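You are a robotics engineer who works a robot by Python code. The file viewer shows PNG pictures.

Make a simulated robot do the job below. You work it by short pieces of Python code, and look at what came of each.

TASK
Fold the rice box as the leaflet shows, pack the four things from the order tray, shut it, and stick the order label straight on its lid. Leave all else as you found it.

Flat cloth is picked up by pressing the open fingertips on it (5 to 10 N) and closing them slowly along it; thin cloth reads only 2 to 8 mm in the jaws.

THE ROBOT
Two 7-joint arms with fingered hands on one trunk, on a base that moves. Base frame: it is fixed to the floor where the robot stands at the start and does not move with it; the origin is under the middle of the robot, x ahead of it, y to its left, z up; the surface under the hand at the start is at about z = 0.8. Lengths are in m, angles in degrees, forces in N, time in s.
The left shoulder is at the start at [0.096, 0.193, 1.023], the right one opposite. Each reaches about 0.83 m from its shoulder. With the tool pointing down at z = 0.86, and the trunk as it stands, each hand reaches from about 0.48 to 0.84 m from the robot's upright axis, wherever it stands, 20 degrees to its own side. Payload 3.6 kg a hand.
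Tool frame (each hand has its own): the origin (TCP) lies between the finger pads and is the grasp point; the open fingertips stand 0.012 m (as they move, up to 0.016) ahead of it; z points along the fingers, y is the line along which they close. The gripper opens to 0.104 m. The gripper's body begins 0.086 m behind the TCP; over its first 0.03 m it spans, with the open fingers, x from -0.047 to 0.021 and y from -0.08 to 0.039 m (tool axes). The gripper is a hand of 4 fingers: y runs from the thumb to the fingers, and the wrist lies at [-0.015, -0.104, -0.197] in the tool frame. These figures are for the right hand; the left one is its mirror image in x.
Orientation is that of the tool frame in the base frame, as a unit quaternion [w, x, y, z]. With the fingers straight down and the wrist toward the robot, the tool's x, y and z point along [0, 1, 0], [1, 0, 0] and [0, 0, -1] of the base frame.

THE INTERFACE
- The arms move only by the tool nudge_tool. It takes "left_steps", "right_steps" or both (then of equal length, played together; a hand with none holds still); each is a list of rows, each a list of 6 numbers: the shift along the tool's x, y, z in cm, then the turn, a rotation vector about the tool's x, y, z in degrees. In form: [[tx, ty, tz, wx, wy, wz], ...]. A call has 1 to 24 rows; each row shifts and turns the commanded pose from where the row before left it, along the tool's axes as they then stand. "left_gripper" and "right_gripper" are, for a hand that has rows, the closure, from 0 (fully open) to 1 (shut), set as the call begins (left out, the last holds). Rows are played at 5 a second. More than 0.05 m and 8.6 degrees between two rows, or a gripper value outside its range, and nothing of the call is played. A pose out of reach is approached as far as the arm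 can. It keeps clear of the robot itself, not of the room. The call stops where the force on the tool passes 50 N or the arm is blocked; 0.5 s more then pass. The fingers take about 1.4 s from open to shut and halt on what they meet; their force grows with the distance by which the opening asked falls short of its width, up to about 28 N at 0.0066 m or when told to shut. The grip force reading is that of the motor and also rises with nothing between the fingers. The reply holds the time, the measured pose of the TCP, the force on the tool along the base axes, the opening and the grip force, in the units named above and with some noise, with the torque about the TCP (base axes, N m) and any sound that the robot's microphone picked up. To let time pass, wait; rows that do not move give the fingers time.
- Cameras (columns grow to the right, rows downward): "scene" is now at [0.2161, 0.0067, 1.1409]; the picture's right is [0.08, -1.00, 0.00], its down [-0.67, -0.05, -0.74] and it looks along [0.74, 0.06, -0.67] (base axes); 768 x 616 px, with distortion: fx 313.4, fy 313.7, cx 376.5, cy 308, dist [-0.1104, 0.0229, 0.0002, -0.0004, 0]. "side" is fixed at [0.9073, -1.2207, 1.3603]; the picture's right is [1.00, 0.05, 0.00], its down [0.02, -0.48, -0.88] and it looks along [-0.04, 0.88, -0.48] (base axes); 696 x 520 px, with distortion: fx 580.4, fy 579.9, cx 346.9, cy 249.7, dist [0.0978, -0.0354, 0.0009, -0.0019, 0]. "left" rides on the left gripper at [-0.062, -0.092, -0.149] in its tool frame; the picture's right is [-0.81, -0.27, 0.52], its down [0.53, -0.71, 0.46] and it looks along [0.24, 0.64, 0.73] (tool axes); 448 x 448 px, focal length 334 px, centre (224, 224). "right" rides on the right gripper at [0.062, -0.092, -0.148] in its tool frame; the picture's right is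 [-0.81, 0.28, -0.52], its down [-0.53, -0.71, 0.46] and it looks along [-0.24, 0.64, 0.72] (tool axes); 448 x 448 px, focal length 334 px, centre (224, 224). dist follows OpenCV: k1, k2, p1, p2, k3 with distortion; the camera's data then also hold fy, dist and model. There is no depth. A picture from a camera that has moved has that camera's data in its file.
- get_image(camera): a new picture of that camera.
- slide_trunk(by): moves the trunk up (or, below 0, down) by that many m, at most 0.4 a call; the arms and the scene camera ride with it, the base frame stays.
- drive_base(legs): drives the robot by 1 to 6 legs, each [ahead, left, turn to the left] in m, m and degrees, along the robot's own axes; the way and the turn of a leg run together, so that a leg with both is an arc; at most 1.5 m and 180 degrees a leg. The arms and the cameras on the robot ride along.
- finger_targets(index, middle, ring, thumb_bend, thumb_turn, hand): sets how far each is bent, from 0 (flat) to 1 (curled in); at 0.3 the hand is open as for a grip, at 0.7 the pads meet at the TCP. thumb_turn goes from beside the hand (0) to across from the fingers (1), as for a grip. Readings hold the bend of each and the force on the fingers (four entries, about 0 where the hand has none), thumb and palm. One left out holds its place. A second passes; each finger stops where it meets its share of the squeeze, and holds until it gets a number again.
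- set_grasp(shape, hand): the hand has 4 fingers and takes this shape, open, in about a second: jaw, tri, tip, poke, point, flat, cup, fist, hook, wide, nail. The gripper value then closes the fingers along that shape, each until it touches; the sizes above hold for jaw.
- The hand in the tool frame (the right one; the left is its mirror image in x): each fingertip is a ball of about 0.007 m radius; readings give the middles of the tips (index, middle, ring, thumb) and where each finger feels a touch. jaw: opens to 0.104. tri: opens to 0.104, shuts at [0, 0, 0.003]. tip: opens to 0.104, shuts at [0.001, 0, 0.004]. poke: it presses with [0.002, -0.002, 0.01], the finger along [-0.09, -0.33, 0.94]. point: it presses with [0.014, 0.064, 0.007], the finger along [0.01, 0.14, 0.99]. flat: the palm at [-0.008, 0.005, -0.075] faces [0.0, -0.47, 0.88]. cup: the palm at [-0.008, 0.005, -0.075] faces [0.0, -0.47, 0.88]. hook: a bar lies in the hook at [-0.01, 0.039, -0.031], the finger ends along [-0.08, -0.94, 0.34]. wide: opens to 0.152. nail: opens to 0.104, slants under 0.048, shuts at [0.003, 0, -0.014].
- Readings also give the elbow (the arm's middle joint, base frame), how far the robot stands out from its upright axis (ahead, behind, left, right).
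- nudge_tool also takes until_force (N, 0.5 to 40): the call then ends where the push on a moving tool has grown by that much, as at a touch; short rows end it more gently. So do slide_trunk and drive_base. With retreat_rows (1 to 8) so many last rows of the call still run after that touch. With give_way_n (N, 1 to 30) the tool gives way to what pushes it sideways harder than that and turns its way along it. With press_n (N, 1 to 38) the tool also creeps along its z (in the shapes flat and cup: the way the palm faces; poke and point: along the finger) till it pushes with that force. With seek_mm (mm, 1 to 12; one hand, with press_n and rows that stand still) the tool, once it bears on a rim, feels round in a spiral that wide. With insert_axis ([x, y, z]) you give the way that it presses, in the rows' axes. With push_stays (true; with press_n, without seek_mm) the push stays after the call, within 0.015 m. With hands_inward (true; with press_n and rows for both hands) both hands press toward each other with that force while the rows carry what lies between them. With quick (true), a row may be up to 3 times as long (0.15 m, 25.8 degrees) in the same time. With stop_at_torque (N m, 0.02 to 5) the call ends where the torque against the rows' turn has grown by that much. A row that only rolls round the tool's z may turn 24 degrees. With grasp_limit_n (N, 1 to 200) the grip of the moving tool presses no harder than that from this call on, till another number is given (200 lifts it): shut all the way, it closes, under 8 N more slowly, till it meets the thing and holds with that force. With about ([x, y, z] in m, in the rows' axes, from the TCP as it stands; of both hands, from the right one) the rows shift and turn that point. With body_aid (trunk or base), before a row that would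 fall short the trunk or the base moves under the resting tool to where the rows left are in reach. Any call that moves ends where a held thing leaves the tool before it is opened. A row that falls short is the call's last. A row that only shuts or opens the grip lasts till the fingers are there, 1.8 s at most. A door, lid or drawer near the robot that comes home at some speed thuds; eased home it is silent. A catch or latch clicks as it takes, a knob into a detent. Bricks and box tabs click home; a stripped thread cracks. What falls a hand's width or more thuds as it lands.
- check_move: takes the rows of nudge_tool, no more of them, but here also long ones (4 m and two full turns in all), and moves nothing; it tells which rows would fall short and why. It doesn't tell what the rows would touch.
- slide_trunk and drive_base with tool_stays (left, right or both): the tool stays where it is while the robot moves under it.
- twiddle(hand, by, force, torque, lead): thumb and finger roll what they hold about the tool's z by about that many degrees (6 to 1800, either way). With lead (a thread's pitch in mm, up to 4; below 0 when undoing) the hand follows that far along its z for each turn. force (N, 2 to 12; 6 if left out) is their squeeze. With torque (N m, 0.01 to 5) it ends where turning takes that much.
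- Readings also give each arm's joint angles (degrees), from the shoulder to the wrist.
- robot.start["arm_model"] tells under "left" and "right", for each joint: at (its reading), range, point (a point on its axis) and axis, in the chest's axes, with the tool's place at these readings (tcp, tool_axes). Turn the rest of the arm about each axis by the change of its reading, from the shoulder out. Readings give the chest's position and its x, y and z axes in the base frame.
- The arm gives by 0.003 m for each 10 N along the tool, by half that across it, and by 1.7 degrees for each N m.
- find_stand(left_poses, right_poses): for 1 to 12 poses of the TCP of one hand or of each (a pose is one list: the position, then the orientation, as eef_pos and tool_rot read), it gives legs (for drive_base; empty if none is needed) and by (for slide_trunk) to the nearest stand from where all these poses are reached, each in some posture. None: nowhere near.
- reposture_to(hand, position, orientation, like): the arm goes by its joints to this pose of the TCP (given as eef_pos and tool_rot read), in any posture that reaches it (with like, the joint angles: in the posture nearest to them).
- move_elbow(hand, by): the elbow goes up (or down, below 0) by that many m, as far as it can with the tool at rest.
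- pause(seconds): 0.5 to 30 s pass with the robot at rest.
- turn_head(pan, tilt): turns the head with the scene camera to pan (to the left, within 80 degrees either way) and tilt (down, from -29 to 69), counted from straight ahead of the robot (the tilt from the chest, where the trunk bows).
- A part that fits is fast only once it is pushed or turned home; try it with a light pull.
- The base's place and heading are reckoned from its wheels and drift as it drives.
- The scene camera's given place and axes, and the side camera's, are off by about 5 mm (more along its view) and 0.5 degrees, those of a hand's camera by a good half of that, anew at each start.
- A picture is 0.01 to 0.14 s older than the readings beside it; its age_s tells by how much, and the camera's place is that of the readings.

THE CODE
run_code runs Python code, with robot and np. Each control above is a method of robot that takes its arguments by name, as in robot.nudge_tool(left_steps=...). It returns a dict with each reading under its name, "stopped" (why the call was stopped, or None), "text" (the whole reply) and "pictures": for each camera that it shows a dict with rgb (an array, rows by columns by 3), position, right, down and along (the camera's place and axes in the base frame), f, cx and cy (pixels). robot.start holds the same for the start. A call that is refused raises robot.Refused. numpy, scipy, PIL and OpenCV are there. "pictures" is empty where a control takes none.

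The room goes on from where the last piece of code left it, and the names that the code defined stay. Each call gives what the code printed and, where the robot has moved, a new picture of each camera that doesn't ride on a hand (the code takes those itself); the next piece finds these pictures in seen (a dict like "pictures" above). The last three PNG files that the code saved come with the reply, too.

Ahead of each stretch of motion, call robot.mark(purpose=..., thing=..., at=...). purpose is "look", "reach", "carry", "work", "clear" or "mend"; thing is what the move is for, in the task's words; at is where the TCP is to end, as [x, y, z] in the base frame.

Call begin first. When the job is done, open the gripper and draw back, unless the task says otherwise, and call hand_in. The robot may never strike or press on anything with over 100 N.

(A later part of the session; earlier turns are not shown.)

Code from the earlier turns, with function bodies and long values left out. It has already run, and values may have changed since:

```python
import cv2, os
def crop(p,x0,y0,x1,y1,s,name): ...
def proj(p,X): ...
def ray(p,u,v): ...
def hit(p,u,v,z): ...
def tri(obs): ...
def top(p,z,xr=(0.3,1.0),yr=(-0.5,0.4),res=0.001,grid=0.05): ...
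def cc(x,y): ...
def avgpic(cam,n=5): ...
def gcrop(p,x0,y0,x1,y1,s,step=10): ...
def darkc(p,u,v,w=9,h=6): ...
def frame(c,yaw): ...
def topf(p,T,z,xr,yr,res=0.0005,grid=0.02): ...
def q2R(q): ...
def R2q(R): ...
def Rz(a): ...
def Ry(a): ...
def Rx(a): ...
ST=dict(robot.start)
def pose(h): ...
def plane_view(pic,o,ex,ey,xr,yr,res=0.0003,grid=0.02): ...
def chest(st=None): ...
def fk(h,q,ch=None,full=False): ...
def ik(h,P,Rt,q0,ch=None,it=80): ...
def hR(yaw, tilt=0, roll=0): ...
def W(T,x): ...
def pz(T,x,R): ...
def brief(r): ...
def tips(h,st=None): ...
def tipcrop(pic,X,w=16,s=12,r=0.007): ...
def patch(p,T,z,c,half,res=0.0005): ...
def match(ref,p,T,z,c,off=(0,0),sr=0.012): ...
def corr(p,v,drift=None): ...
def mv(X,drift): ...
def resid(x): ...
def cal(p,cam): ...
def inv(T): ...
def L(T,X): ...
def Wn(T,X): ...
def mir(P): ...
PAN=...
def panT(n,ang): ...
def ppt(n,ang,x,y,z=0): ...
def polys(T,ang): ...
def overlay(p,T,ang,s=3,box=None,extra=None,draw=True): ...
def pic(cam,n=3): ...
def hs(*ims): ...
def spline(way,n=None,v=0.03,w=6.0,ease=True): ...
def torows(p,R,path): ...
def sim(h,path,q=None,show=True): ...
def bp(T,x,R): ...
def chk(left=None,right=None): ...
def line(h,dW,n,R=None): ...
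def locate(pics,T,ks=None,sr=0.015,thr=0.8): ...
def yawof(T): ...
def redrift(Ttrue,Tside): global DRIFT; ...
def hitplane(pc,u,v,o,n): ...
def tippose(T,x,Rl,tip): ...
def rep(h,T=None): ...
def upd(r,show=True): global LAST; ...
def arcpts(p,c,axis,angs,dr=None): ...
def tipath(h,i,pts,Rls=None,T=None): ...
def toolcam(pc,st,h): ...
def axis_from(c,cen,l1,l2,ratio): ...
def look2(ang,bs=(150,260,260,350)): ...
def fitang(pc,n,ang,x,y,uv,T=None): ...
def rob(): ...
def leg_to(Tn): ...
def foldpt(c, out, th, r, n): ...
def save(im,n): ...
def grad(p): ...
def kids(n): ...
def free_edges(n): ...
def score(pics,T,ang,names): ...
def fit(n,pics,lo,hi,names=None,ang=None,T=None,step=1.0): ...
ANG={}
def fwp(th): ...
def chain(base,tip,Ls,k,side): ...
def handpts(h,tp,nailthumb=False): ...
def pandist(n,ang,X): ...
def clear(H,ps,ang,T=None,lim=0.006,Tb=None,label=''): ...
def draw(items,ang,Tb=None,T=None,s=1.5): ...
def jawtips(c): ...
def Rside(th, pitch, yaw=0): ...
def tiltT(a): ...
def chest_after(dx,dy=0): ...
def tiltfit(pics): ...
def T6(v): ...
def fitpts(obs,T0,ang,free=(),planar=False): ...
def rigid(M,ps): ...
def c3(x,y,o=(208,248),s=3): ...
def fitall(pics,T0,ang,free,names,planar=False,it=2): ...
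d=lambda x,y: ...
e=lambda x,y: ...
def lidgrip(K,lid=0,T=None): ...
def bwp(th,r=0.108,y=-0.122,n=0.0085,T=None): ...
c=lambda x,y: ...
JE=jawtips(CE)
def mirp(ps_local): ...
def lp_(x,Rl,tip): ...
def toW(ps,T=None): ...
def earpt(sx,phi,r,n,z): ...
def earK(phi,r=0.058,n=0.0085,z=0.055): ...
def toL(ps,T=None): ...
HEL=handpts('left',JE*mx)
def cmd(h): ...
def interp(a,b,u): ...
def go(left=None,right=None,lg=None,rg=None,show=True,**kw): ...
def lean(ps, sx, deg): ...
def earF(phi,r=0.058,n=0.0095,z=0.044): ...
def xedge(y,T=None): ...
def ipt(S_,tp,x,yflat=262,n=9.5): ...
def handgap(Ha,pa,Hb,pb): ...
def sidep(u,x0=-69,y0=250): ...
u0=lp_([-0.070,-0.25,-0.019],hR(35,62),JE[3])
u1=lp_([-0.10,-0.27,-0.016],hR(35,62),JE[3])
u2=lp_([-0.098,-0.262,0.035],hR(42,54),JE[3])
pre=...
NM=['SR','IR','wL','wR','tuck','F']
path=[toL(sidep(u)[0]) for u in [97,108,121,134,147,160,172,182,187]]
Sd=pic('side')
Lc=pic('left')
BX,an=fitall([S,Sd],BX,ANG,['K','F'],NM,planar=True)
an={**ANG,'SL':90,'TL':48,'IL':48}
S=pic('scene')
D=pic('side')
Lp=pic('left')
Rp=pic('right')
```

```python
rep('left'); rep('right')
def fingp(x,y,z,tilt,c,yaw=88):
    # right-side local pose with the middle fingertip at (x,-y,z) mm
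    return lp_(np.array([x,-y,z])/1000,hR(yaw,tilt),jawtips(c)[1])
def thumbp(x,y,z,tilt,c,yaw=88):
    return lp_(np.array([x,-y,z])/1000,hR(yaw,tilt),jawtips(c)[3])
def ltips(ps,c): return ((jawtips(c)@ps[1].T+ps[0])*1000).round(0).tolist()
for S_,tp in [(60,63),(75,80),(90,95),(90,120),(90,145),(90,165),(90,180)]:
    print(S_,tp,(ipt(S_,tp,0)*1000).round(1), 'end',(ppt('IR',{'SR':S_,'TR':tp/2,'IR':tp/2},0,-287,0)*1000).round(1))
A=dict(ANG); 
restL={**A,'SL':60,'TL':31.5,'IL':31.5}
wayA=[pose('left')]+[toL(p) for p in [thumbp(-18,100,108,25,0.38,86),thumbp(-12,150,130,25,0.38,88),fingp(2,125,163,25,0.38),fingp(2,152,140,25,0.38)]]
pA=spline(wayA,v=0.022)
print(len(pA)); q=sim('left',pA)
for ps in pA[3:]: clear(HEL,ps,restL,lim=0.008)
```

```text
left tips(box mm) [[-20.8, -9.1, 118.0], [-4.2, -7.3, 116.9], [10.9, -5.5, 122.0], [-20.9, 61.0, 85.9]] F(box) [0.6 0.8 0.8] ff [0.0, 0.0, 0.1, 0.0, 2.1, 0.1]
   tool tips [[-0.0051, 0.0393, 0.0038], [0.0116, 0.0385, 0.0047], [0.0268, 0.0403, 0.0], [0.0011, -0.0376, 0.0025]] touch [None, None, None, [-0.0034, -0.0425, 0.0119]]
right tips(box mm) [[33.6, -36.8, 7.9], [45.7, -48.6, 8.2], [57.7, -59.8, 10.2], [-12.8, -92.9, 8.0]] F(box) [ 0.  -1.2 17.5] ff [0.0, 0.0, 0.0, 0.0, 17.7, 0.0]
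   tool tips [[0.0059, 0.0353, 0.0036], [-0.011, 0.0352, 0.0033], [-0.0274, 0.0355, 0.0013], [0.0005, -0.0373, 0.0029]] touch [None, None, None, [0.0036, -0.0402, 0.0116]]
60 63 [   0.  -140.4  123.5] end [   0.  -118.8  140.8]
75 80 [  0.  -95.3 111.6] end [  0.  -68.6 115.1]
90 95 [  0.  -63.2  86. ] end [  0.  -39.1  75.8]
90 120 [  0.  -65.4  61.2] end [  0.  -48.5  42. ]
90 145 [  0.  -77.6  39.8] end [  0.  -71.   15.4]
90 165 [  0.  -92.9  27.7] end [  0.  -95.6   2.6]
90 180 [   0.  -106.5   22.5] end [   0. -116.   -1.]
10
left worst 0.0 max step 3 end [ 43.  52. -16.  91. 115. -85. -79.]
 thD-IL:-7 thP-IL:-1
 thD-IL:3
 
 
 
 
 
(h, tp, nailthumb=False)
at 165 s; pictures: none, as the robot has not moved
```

```python
robot.mark(purpose='reach',thing='left inner wall of the rice box',at=pA[-1][0].tolist())
go(left=pA)
rep('left'); rep('right')
S=pic('scene'); D=pic('side'); Lp=pic('left'); Rp=pic('right')
save(hs(overlay(S,BX,restL,3,(230,240,520,500)),overlay(D,BX,restL,3,(60,100,260,420))),'a.png'); save(hs(overlay(Lp,BX,restL,2,(0,0,448,448)),overlay(Rp,BX,restL,2,(0,0,448,448))),'b.png')
```

```text
t=167.9 stopped: None | left joints allow a turn about the tool's z of: [120.0, -210.0]
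  left [ 0.507 -0.184  0.931] F [-0.8, -0.4, 0.6] open 0.0632 ff [0.0, 0.0, 0.1, 0.0, 0.0, 0.0] q [42, 49, -13, 90, 112, -88, -78]
  right [ 0.585 -0.428  0.815] F [0.8, -0.4, 19.1] open 0.0572 ff [0.1, 0.0, 0.0, 0.0, 17.9, 0.0] q [43, 29, -45, 113, 30, -67, 9]
left tips(box mm) [[-12.7, 151.0, 140.3], [4.0, 152.0, 139.2], [19.1, 152.9, 144.2], [-10.1, 224.2, 107.2]] F(box) [-0.9 -0.2  0.6] ff [0.0, 0.0, 0.1, 0.0, 0.0, 0.0]
   tool tips [[-0.0051, 0.0393, 0.0038], [0.0116, 0.0385, 0.0047], [0.0268, 0.0403, 0.0], [0.0001, -0.0409, 0.003]] touch None
right tips(box mm) [[33.6, -36.7, 8.0], [45.8, -48.5, 8.3], [57.8, -59.7, 10.3], [-12.8, -92.8, 8.1]] F(box) [ 0.7 -0.6 19.1] ff [0.1, 0.0, 0.0, 0.0, 17.9, 0.0]
   tool tips [[0.0059, 0.0353, 0.0036], [-0.011, 0.0352, 0.0033], [-0.0274, 0.0355, 0.0013], [0.0005, -0.0373, 0.0029]] touch [None, None, None, [0.0056, -0.041, 0.0106]]
at 168 s; pictures: scene, side, a.png, b.png
```

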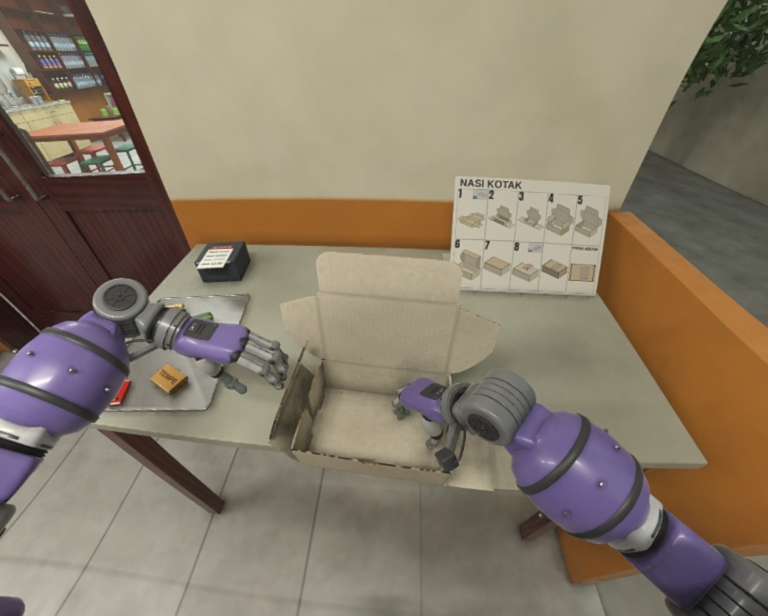

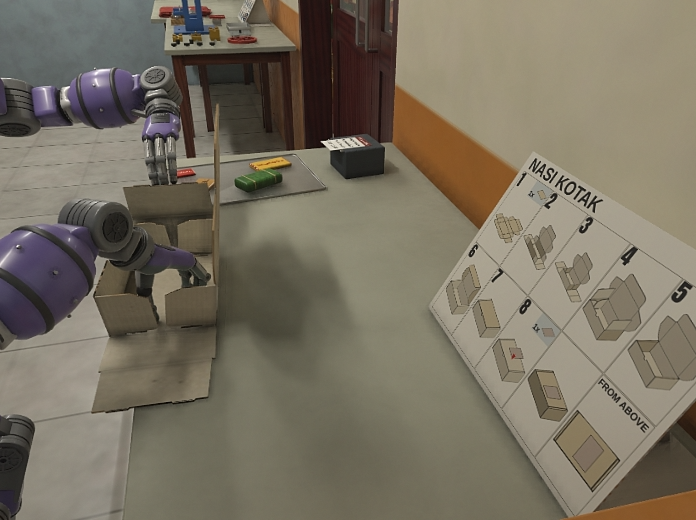

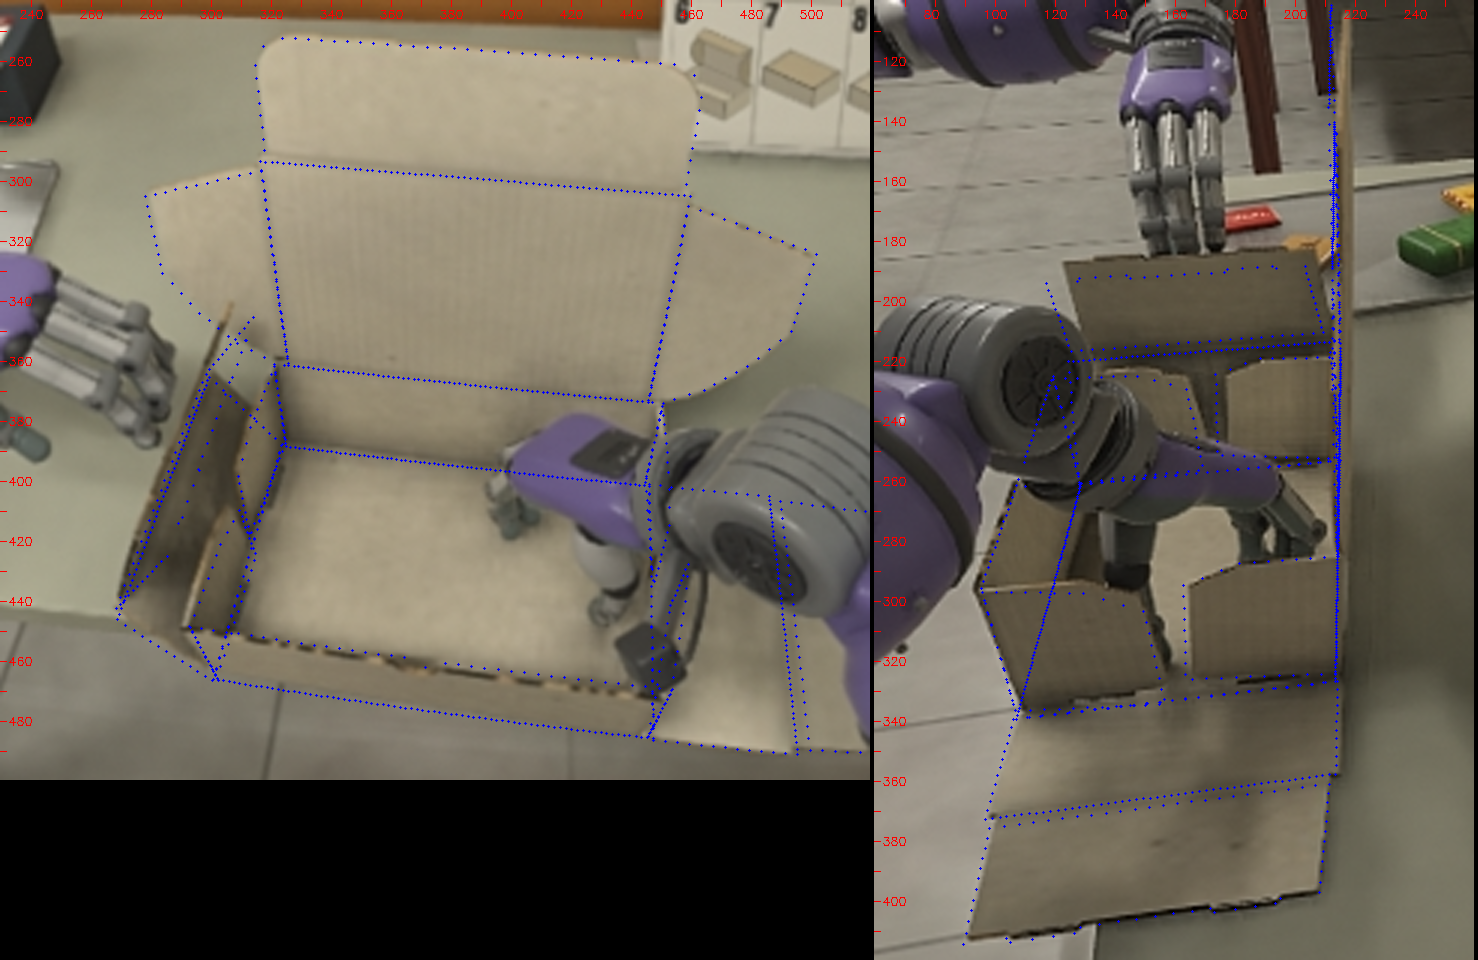

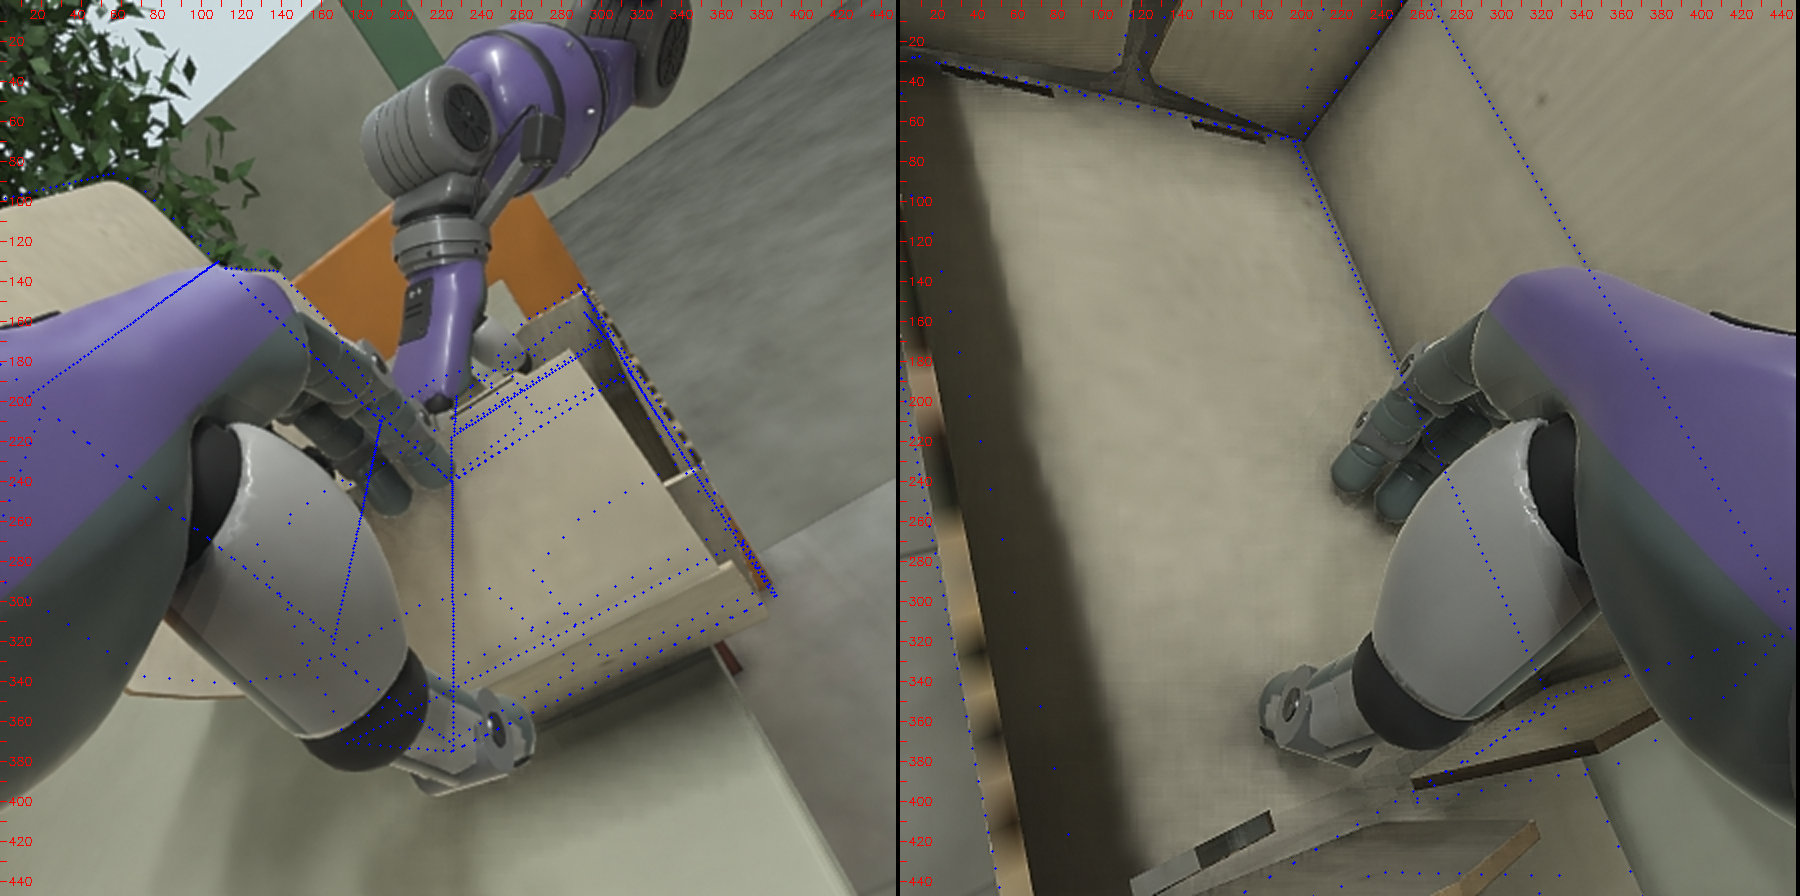

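```python
best=[]
for S_ in range(52,70,2):
    for tp in range(40,70,2):
        a={**A,'SL':S_,'TL':tp/2,'IL':tp/2}
        best.append((score([S,D,Lp],BX,a,['SL','IL']),S_,tp))
print(sorted(best)[::-1][:6])
_,S0,tp0=max(best); a={**A,'SL':S0,'TL':tp0/2,'IL':tp0/2}
print((ppt('IL',a,0,287,0)*1000).round(1),(ppt('IL',a,0,262,-9.5)*1000).round(1))
save(hs(overlay(S,BX,a,4,(240,310,380,480)),overlay(D,BX,a,4,(100,150,240,290)),overlay(Lp,BX,a,2,(150,100,448,448))),'a.png')
```

```text
[(np.float64(10.326454383268045), 64, 46), (np.float64(10.21712603640341), 62, 48), (np.float64(10.187596571987756), 58, 54), (np.float64(10.097130486258765), 64, 44), (np.float64(10.07610563113001), 60, 52), (np.float64(10.074102637707844), 58, 56)]
[  0.  130.5 151.3] [  0.  148.  131.1]
at 168 s; pictures: a.png
```

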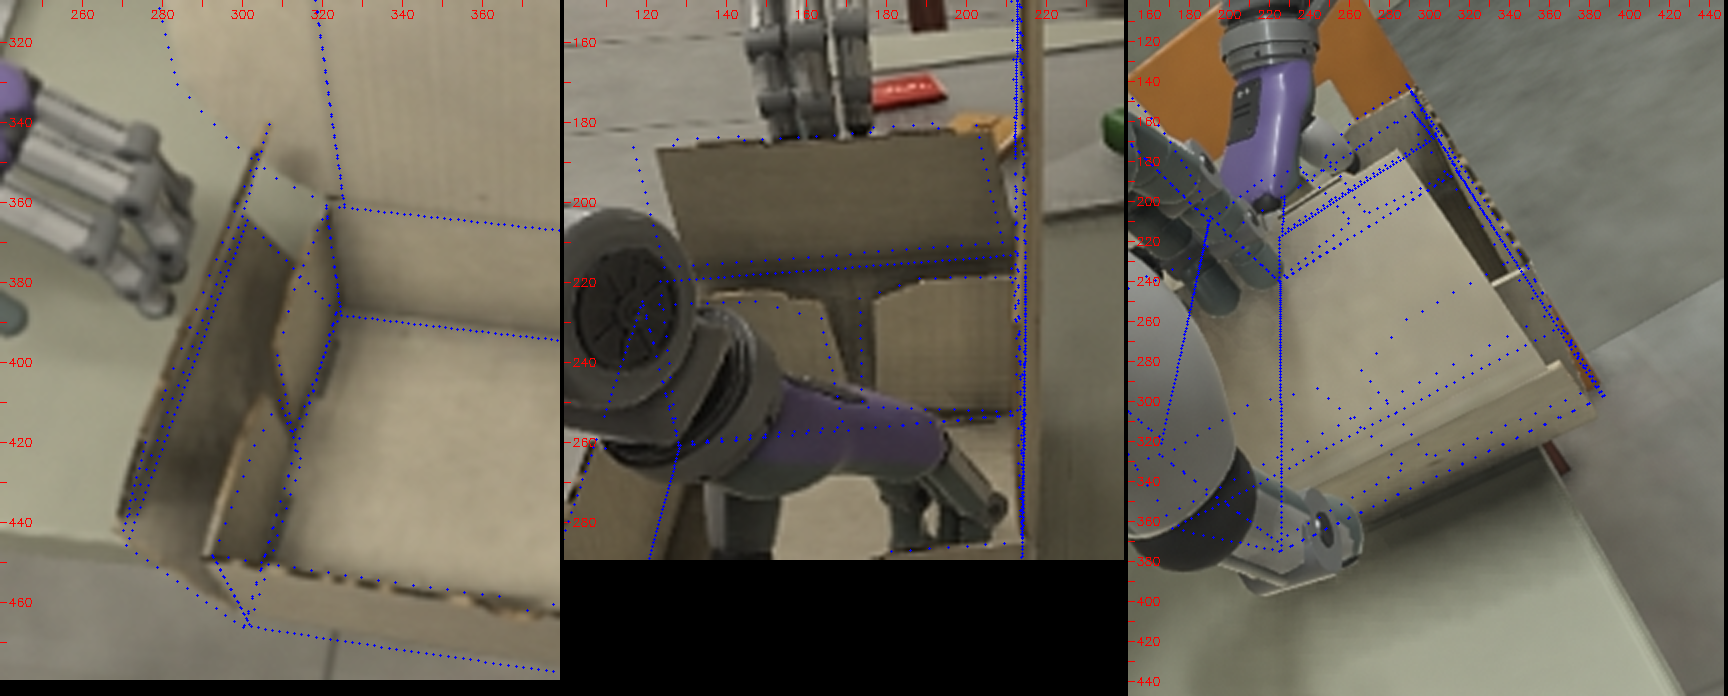

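```python
def pinchp(tp,yth,zth,x=2,yflat=262,yaw=89):
    f=ipt(90,tp,0,yflat)*1000; fy,fz=-f[1],f[2]
    gap=np.hypot(yth-fy,fz-zth); c=(119-gap)/104; tilt=np.degrees(np.arctan2(fz-zth,yth-fy))
    return fingp(x,fy,fz,tilt,c,yaw),c,tilt
wayB=[pose('left')]+[toL(p) for p in [fingp(2,128,124,25,0.38),fingp(2,95,111,25,0.38),fingp(2,72,96,25,0.38,89),fingp(2,63,84,24,0.38,89)]]
pB=spline(wayB,v=0.016)
steps=[pinchp(115,135.5,45),pinchp(133,135,40),pinchp(149,134.5,33)]
q=sim('left',pB+[toL(s[0]) for s in steps])
HR=handpts('right',np.array(ST['right_fingertips']))
for (ps,c,t),tp in zip(steps,[115,133,149]):
    H=handpts('left',jawtips(c)); print(round(c,2),round(t),handgap(H,toL(ps),HR,pose('right')))
    clear(H,toL(ps),{**A,'SL':90,'TL':tp/2,'IL':tp/2},lim=0.008)
robot.mark(purpose='work',thing='left inner wall of the rice box',at=toL(steps[-1][0])[0].tolist())
r=go(left=pB,show=False); rep('left')
for ps,c,t in steps:
    if r['stopped'] or max(ST['left_finger forces'])>12: break
    r=go(left=[toL(ps)],lg=float(c),show=False); rep('left')
brief(r)
S=pic('scene'); D=pic('side'); Lp=pic('left'); Rp=pic('right')
a={**A,'SL':90,'TL':75,'IL':74}
save(hs(overlay(S,BX,a,4,(240,310,380,480)),overlay(D,BX,a,4,(100,150,240,290))),'a.png'); save(hs(overlay(Lp,BX,a,2,(0,0,448,448),draw=False),overlay(Rp,BX,a,2,(0,0,448,448),draw=False)),'b.png')
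```

```text
left worst 0.0 max step 7 end [ 49.  45. -36. 101.  86. -75. -62.]
0.43 16 (np.str_('idxM'), np.str_('idxP'), 84)
 midD-IL:-2 idxD-IL:-1 thD-SL:2 ringD-IL:2 thD-eFL:7
0.52 8 (np.str_('idxM'), np.str_('idxP'), 83)
 midD-IL:-1 idxD-IL:-1 thD-SL:1 ringD-IL:2 thD-eFL:6
0.62 4 (np.str_('idxM'), np.str_('idxP'), 88)
 idxD-IL:-1 midD-IL:-1 thD-SL:0 ringD-IL:2 thD-eFL:6 ringM-IL:7
left tips(box mm) [[-16.0, 61.2, 84.2], [1.5, 61.9, 84.1], [17.4, 63.5, 88.7], [-10.5, 134.6, 53.7]] F(box) [0.  1.5 2.2] ff [0.1, 1.5, 0.1, 0.0, 0.1, 0.0]
   tool tips [[-0.0067, 0.0399, 0.0048], [0.0109, 0.0396, 0.0047], [0.0268, 0.0403, 0.0], [0.0004, -0.0394, 0.0027]] touch [None, [0.0125, 0.039, 0.0116], None, None]
left tips(box mm) [[-14.9, 73.2, 66.8], [1.6, 71.5, 66.8], [16.6, 71.1, 70.3], [-9.5, 132.6, 49.3]] F(box) [-0.5  6.7  2.2] ff [2.3, 0.7, 0.0, 0.0, 9.0, 0.0]
   tool tips [[-0.0053, 0.0312, 0.0026], [0.0111, 0.0331, 0.0031], [0.0261, 0.0347, 0.0], [0.0011, -0.0307, 0.0028]] touch [[-0.0061, 0.0273, 0.0078], [0.0158, 0.0328, 0.0113], None, [-0.0014, -0.0261, 0.004]]
left tips(box mm) [[-13.5, 69.3, 50.3], [3.0, 67.6, 50.0], [19.3, 69.2, 52.8], [-9.5, 133.9, 40.7]] F(box) [0.3 2.5 4.9] ff [2.4, 0.1, 0.0, 0.0, 2.6, 0.1]
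   tool tips [[-0.0053, 0.0312, 0.0026], [0.0111, 0.0331, 0.0031], [0.0275, 0.0321, 0.0001], [-0.0004, -0.0341, 0.0028]] touch [[-0.006, 0.0274, 0.0079], None, None, [-0.0003, -0.0278, 0.0038]]
left tips(box mm) [[-13.9, 76.2, 36.6], [2.1, 74.1, 35.8], [19.2, 77.6, 40.0], [-9.4, 133.5, 32.5]] F(box) [0.7 0.9 0.7] ff [1.8, 0.1, 0.2, 0.0, 2.6, 0.1]
   tool tips [[-0.0056, 0.0289, 0.0037], [0.0104, 0.0312, 0.0047], [0.0275, 0.0283, 0.0003], [-0.0002, -0.0285, 0.0032]] touch [[-0.0065, 0.0257, 0.0082], None, [0.0278, 0.0228, 0.0043], [0.0001, -0.0217, 0.0032]]
t=172.1 stopped: None | left joints allow a turn about the tool's z of: [150.0, -180.0]
  left [ 0.525 -0.265  0.842] F [0.5, 1.0, 0.7] open 0.0447 ff [1.8, 0.1, 0.2, 0.0, 2.6, 0.1] q [47, 42, -31, 100, 84, -78, -63]
  right [ 0.584 -0.427  0.814] F [-0.7, -1.5, 16.8] open 0.0567 ff [1.4, 0.1, 0.1, 0.0, 15.8, 0.0] q [43, 29, -45, 113, 30, -67, 9]
at 173 s; pictures: scene, side, a.png, b.png
```

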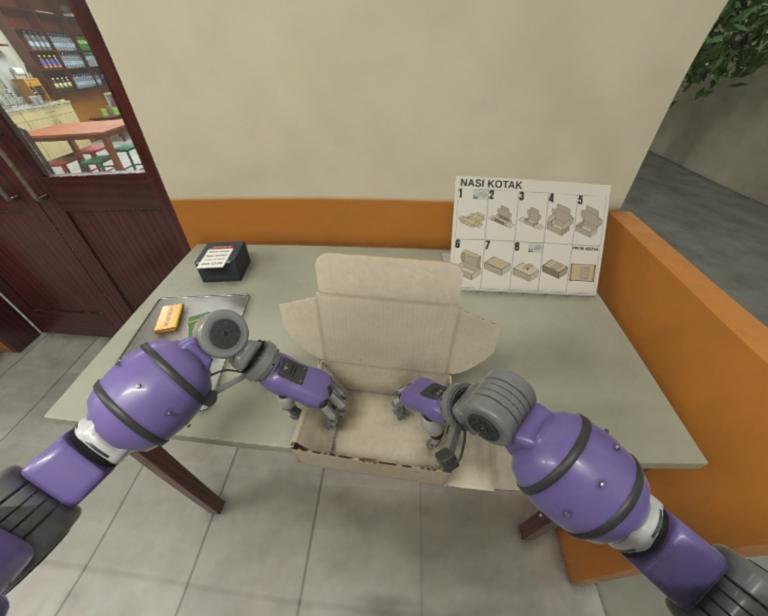

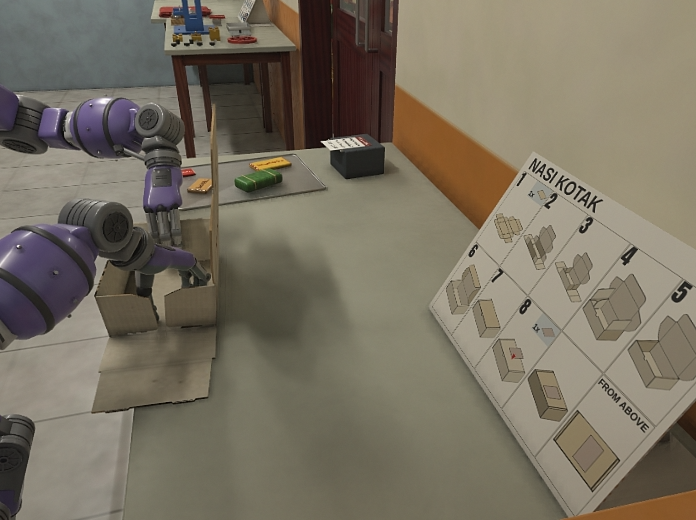

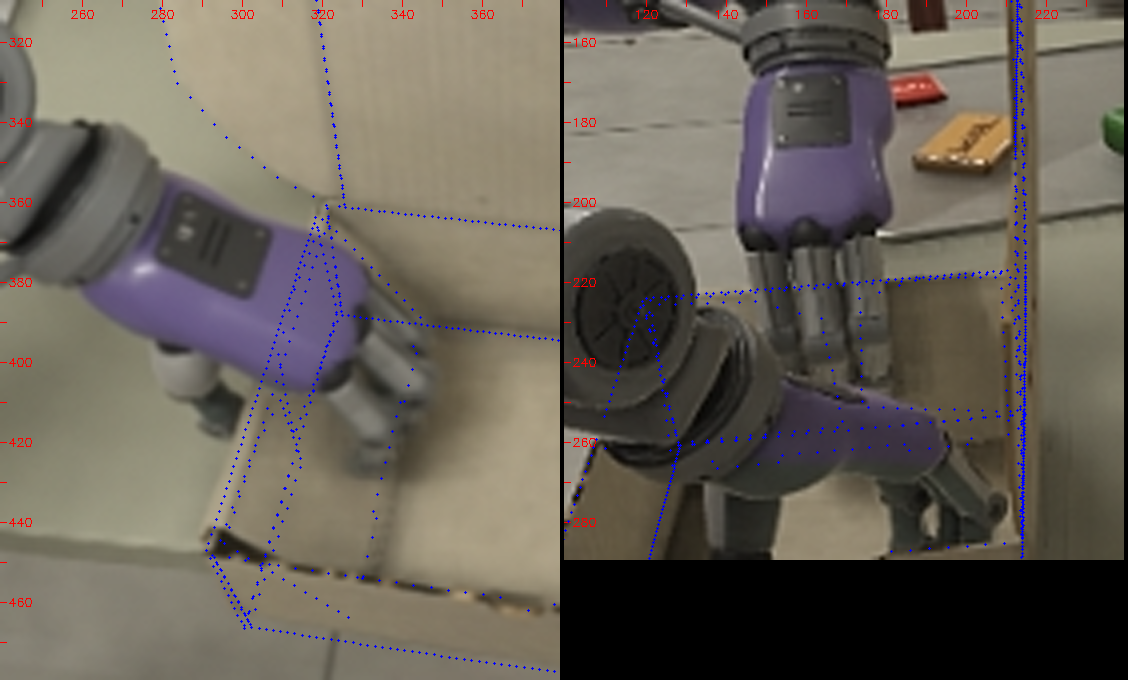

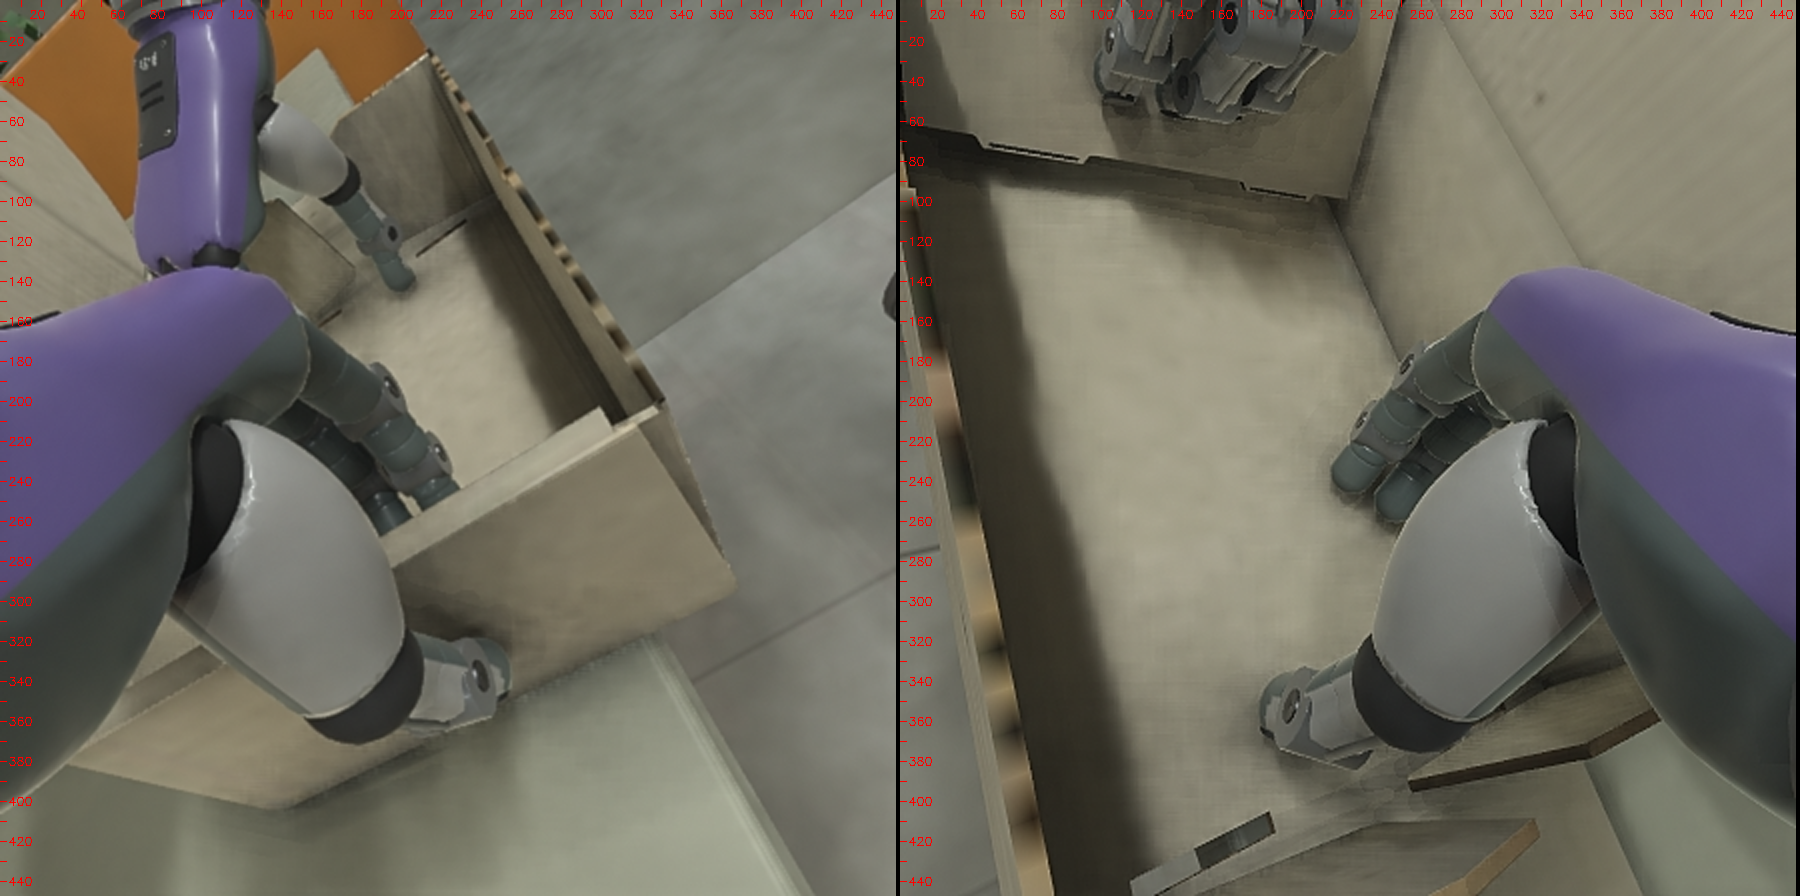

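```python
steps2=[pinchp(161,134.5,29),pinchp(172,134,25)]
fin=lp_(np.array([-9,-120,27])/1000,hR(89,0),[0,0,0])
robot.mark(purpose='work',thing='left inner wall of the rice box',at=toL(fin)[0].tolist())
for ps,c,t in steps2:
    r=go(left=[toL(ps)],lg=float(c),show=False,grasp_limit_n=14); rep('left'); print(c, [l for l in r['text'].split('\n') if 'sound' in l.lower() or 'click' in l.lower()])
    if r['stopped'] or max(ST['left_finger forces'])>12: break
else:
    r=go(left=[toL(fin)]*3,lg=1.0,show=False,grasp_limit_n=14); rep('left')
print(r['text'])
S=pic('scene'); D=pic('side'); Lp=pic('left'); Rp=pic('right')
a={**A,'SL':90,'TL':90,'IL':90}
save(hs(overlay(S,BX,a,4,(240,310,380,480),draw=False),overlay(D,BX,a,4,(100,150,240,290),draw=False)),'a.png'); save(hs(overlay(Lp,BX,a,2,(0,0,448,448),draw=False),overlay(Rp,BX,a,2,(0,0,448,448),draw=False)),'b.png')
```

```text
left tips(box mm) [[-15.4, 96.8, 31.0], [0.9, 92.5, 32.3], [17.2, 92.7, 34.4], [-11.3, 133.3, 32.4]] F(box) [1.  6.6 4. ] ff [2.3, 0.1, 0.0, 0.0, 9.8, 0.1]
   tool tips [[-0.0054, 0.0168, 0.0036], [0.0108, 0.0214, 0.0023], [0.0271, 0.0215, 0.0], [-0.0006, -0.0196, 0.0019]] touch [[-0.0042, 0.0124, 0.0045], None, None, [0.0006, -0.0137, 0.0024]]
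0.7118038166274794 []
left tips(box mm) [[-16.2, 98.6, 28.1], [1.5, 98.2, 28.6], [17.4, 98.7, 31.0], [-10.7, 132.2, 29.5]] F(box) [-0.6  6.5  9.2] ff [5.5, 0.8, 0.0, 0.0, 12.1, 0.1]
   tool tips [[-0.0067, 0.0167, 0.0022], [0.011, 0.0175, 0.0018], [0.0269, 0.0173, -0.0005], [-0.0005, -0.0168, 0.0009]] touch [[-0.0067, 0.0103, 0.0037], [0.0116, 0.0106, 0.0034], None, [-0.0012, -0.0107, 0.001]]
0.8085939626109758 []
time: 174.6
left_eef_pos: [0.5222, -0.2554, 0.8343]
left_tool_rot: [-0.002, 0.993, 0.121, 0.003]
left_ft_force: [-2.0, 6.2, 9.2]
left_torque: [0.04, 0.0, 0.02]
left_opening: 0.0265
left_finger_force: 13.9
left_shape: jaw
left_bend: [0.65, 0.63, 0.62, 0.6, 1.0]
left_finger forces: [5.5, 0.8, 0.0, 0.0, 12.1, 0.1]
left_fingertips: [[-0.0067, 0.0167, 0.0022], [0.011, 0.0175, 0.0018], [0.0269, 0.0173, -0.0005], [-0.0005, -0.0168, 0.0009]]
left_touch: [[-0.0067, 0.0103, 0.0037], [0.0116, 0.0106, 0.0034], -, [-0.0012, -0.0107, 0.001]]
left_joint angles: [47.7, 42.2, -33.3, 101.0, 79.9, -79.0, -60.5]
left_elbow: [0.2304, -0.0918, 1.0147]
right_eef_pos: [0.5844, -0.4284, 0.8147]
right_tool_rot: [0.002, 0.269, 0.963, 0.003]
right_ft_force: [-0.2, -1.4, 17.9]
right_still pressing with: 18
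right_torque: [-0.61, 0.44, 0.02]
right_opening: 0.0573
right_finger_force: 0.1
right_shape: jaw
right_bend: [0.48, 0.49, 0.48, 0.48, 1.0]
right_finger forces: [0.0, 0.0, 0.0, 0.0, 17.9, 0.1]
right_fingertips: [[0.0059, 0.0353, 0.0036], [-0.011, 0.0352, 0.0033], [-0.0274, 0.0355, 0.0013], [0.0, -0.0358, 0.0029]]
right_touch: [-, -, -, [0.0039, -0.0411, 0.0105]]
right_joint angles: [43.3, 29.3, -45.4, 113.1, 30.1, -67.1, 9.2]
right_elbow: [0.419, -0.7833, 0.9654]
left joints allow a turn about the tool's z of: [150.0, -190.0]
trunk travel left (down, up): [-0.451, 0.085]
robot x, y, heading: [0.1665, -0.5156, 15.9]
stands out: [0.5, 0.26, 0.47, 0.401]
chest position: [0.1987, -0.5033, 1.2292]
chest axes: [[0.8859, 0.2485, -0.3917], [-0.2703, 0.9628, -0.0004], [0.377, 0.1062, 0.9201]]
head pan, tilt: [4.5, 42.0]
at 175 s; pictures: scene, side, a.png, b.png
```

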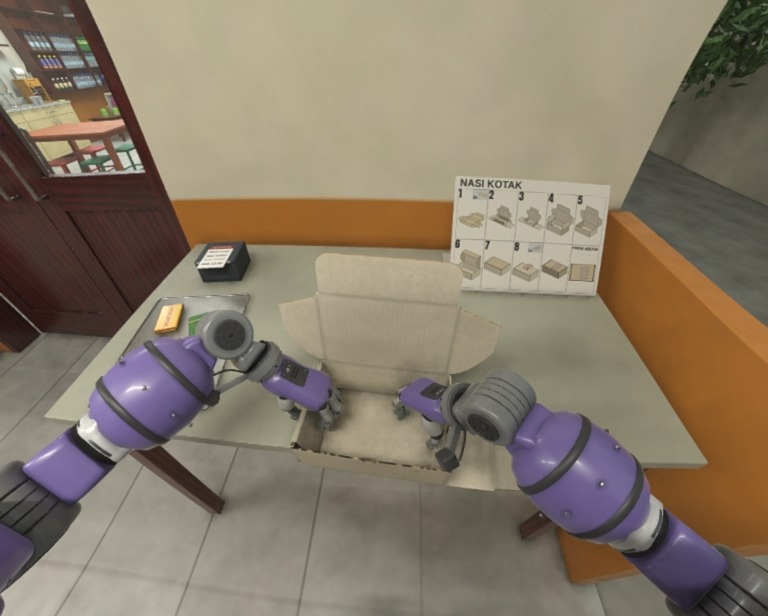

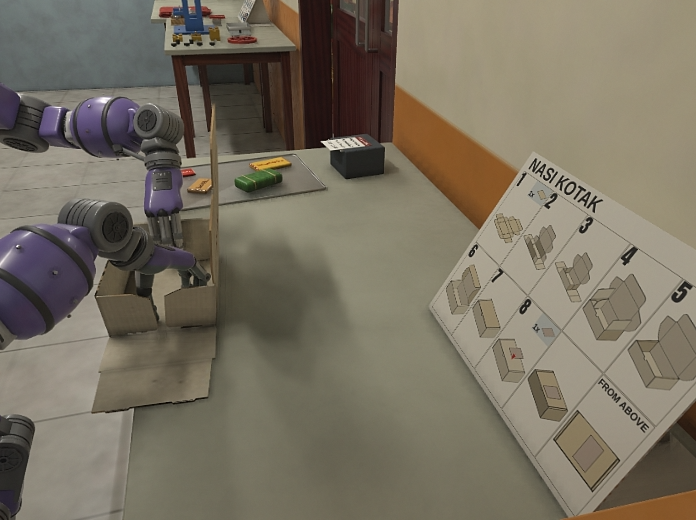

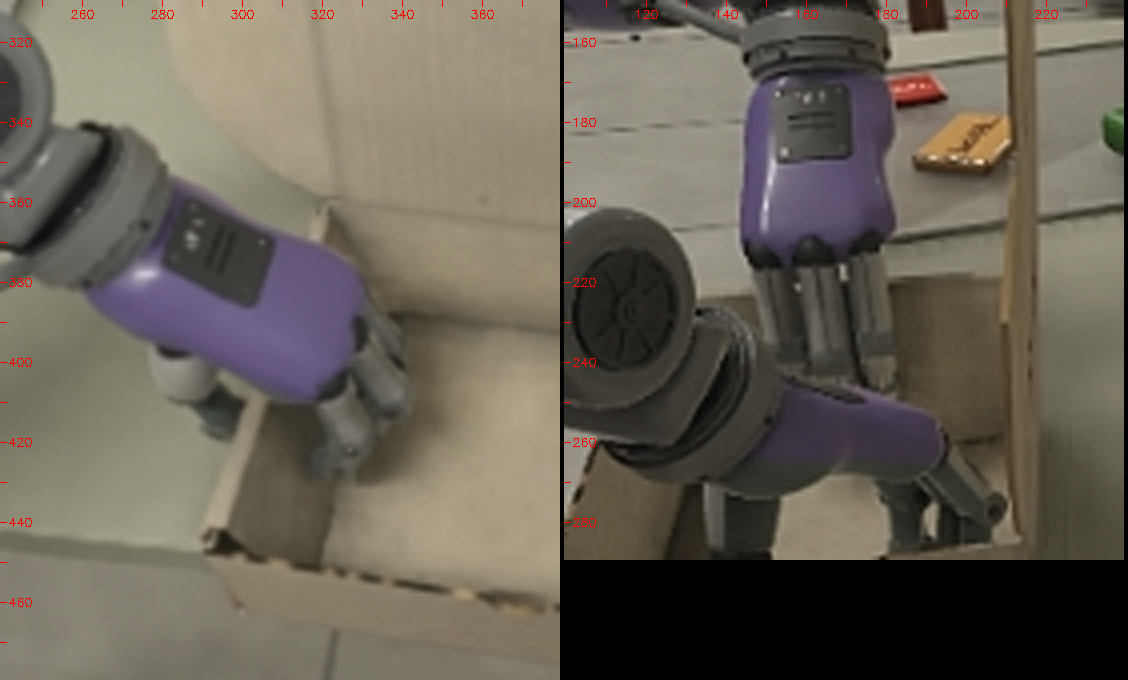

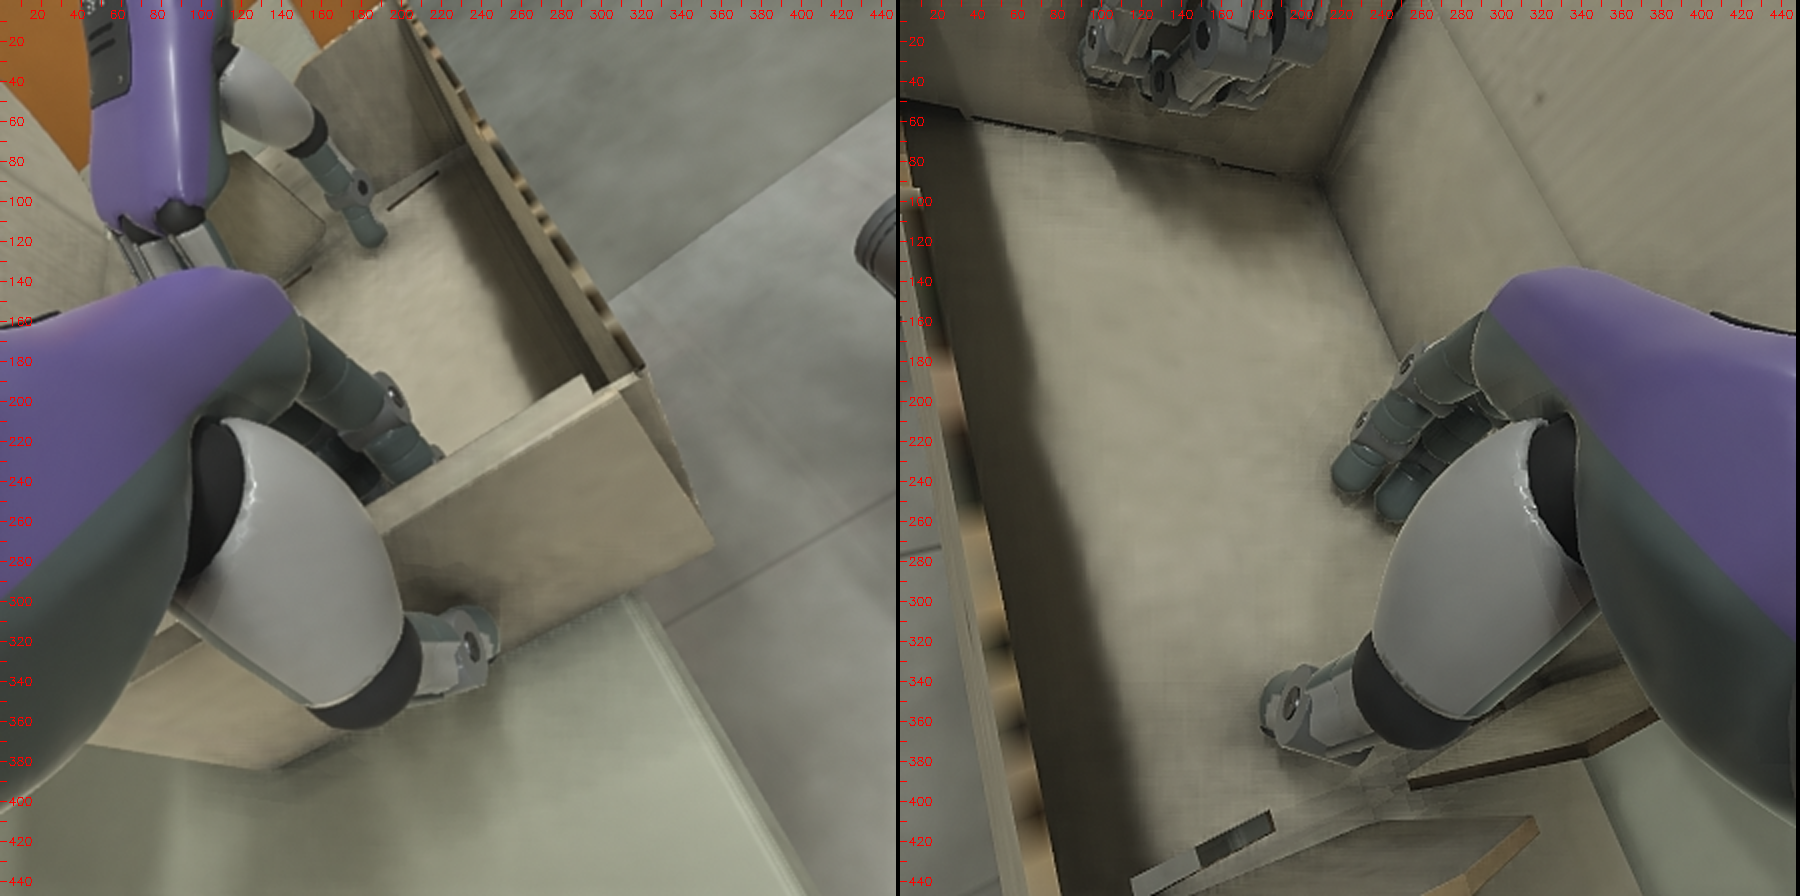

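```python
def snd(r): return {k:v for k,v in r.items() if 'sound' in k or 'hear' in k or 'mic' in k}
fin=lp_(np.array([-10.5,-119.0,31])/1000,hR(89,0),[0,0,0])
print((L(BX,cmd('left')[0])*1000).round(1))
r=go(left=[toL(fin)]*4,left_from=cmd('left'),lg=1.0,show=False,grasp_limit_n=22); rep('left')
print(r['text'][:900]); print(snd(r))
S=pic('scene'); D=pic('side'); Lp=pic('left'); Rp=pic('right')
save(hs(overlay(S,BX,a,4,(240,310,380,480),draw=False),overlay(Rp,BX,a,3,(0,0,260,160),draw=False)),'a.png')
```

```text
[ -9.8 114.5  27.6]
left tips(box mm) [[-14.7, 108.4, 29.5], [2.1, 107.1, 30.5], [18.3, 106.7, 33.4], [-9.6, 133.1, 31.9]] F(box) [2.7 4.2 2.5] ff [8.6, 2.1, 0.9, 0.0, 16.3, 0.0]
   tool tips [[-0.0059, 0.012, 0.0029], [0.0109, 0.0135, 0.0019], [0.0271, 0.0141, -0.001], [-0.0005, -0.0126, 0.0006]] touch [[-0.0063, 0.0081, 0.003], [0.012, 0.0079, 0.0031], [0.0285, 0.0081, 0.0001], [-0.0002, -0.0089, 0.0009]]
time: 175.8
left_eef_pos: [0.522, -0.2503, 0.8364]
left_tool_rot: [-0.002, 0.993, 0.116, 0.0]
left_ft_force: [1.7, 4.7, 2.5]
left_mean force: [0.95, 3.78, 2.5]
left_torque: [0.01, 0.02, 0.06]
left_opening: 0.0179
left_finger_force: 22.2
left_shape: jaw
left_bend: [0.68, 0.67, 0.66, 0.63, 1.0]
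left_finger forces: [8.6, 2.1, 0.9, 0.0, 16.3, 0.0]
left_fingertips: [[-0.0059, 0.012, 0.0029], [0.0109, 0.0135, 0.0019], [0.0271, 0.0141, -0.001], [-0.0005, -0.0126, 0.0006]]
left_touch: [[-0.0063, 0.0081, 0.003], [0.012, 0.0079, 0.0031], [0.0285, 0.0081, 0.0001], [-0.0002, -0.0089, 0.0009]]
left_joint angles: [47.8, 42.6, -33.1, 100.6, 80.7, -79.6, -61.3]
left_elbow: [0.2298, -0.0884, 1.0139]
right_eef_pos: [0.5847, -0.4283, 0.8147]
right_tool_rot: [0.001, 0.269, 0.963, 0.003]
right_ft_force: [0.9, -0.8, 18.6]
right_mean force: [0.48, -1.31, 18.42]
right_still pressing with: 18
right_torque: [-0.6
{}
at 176 s; pictures: scene, side, a.png
```

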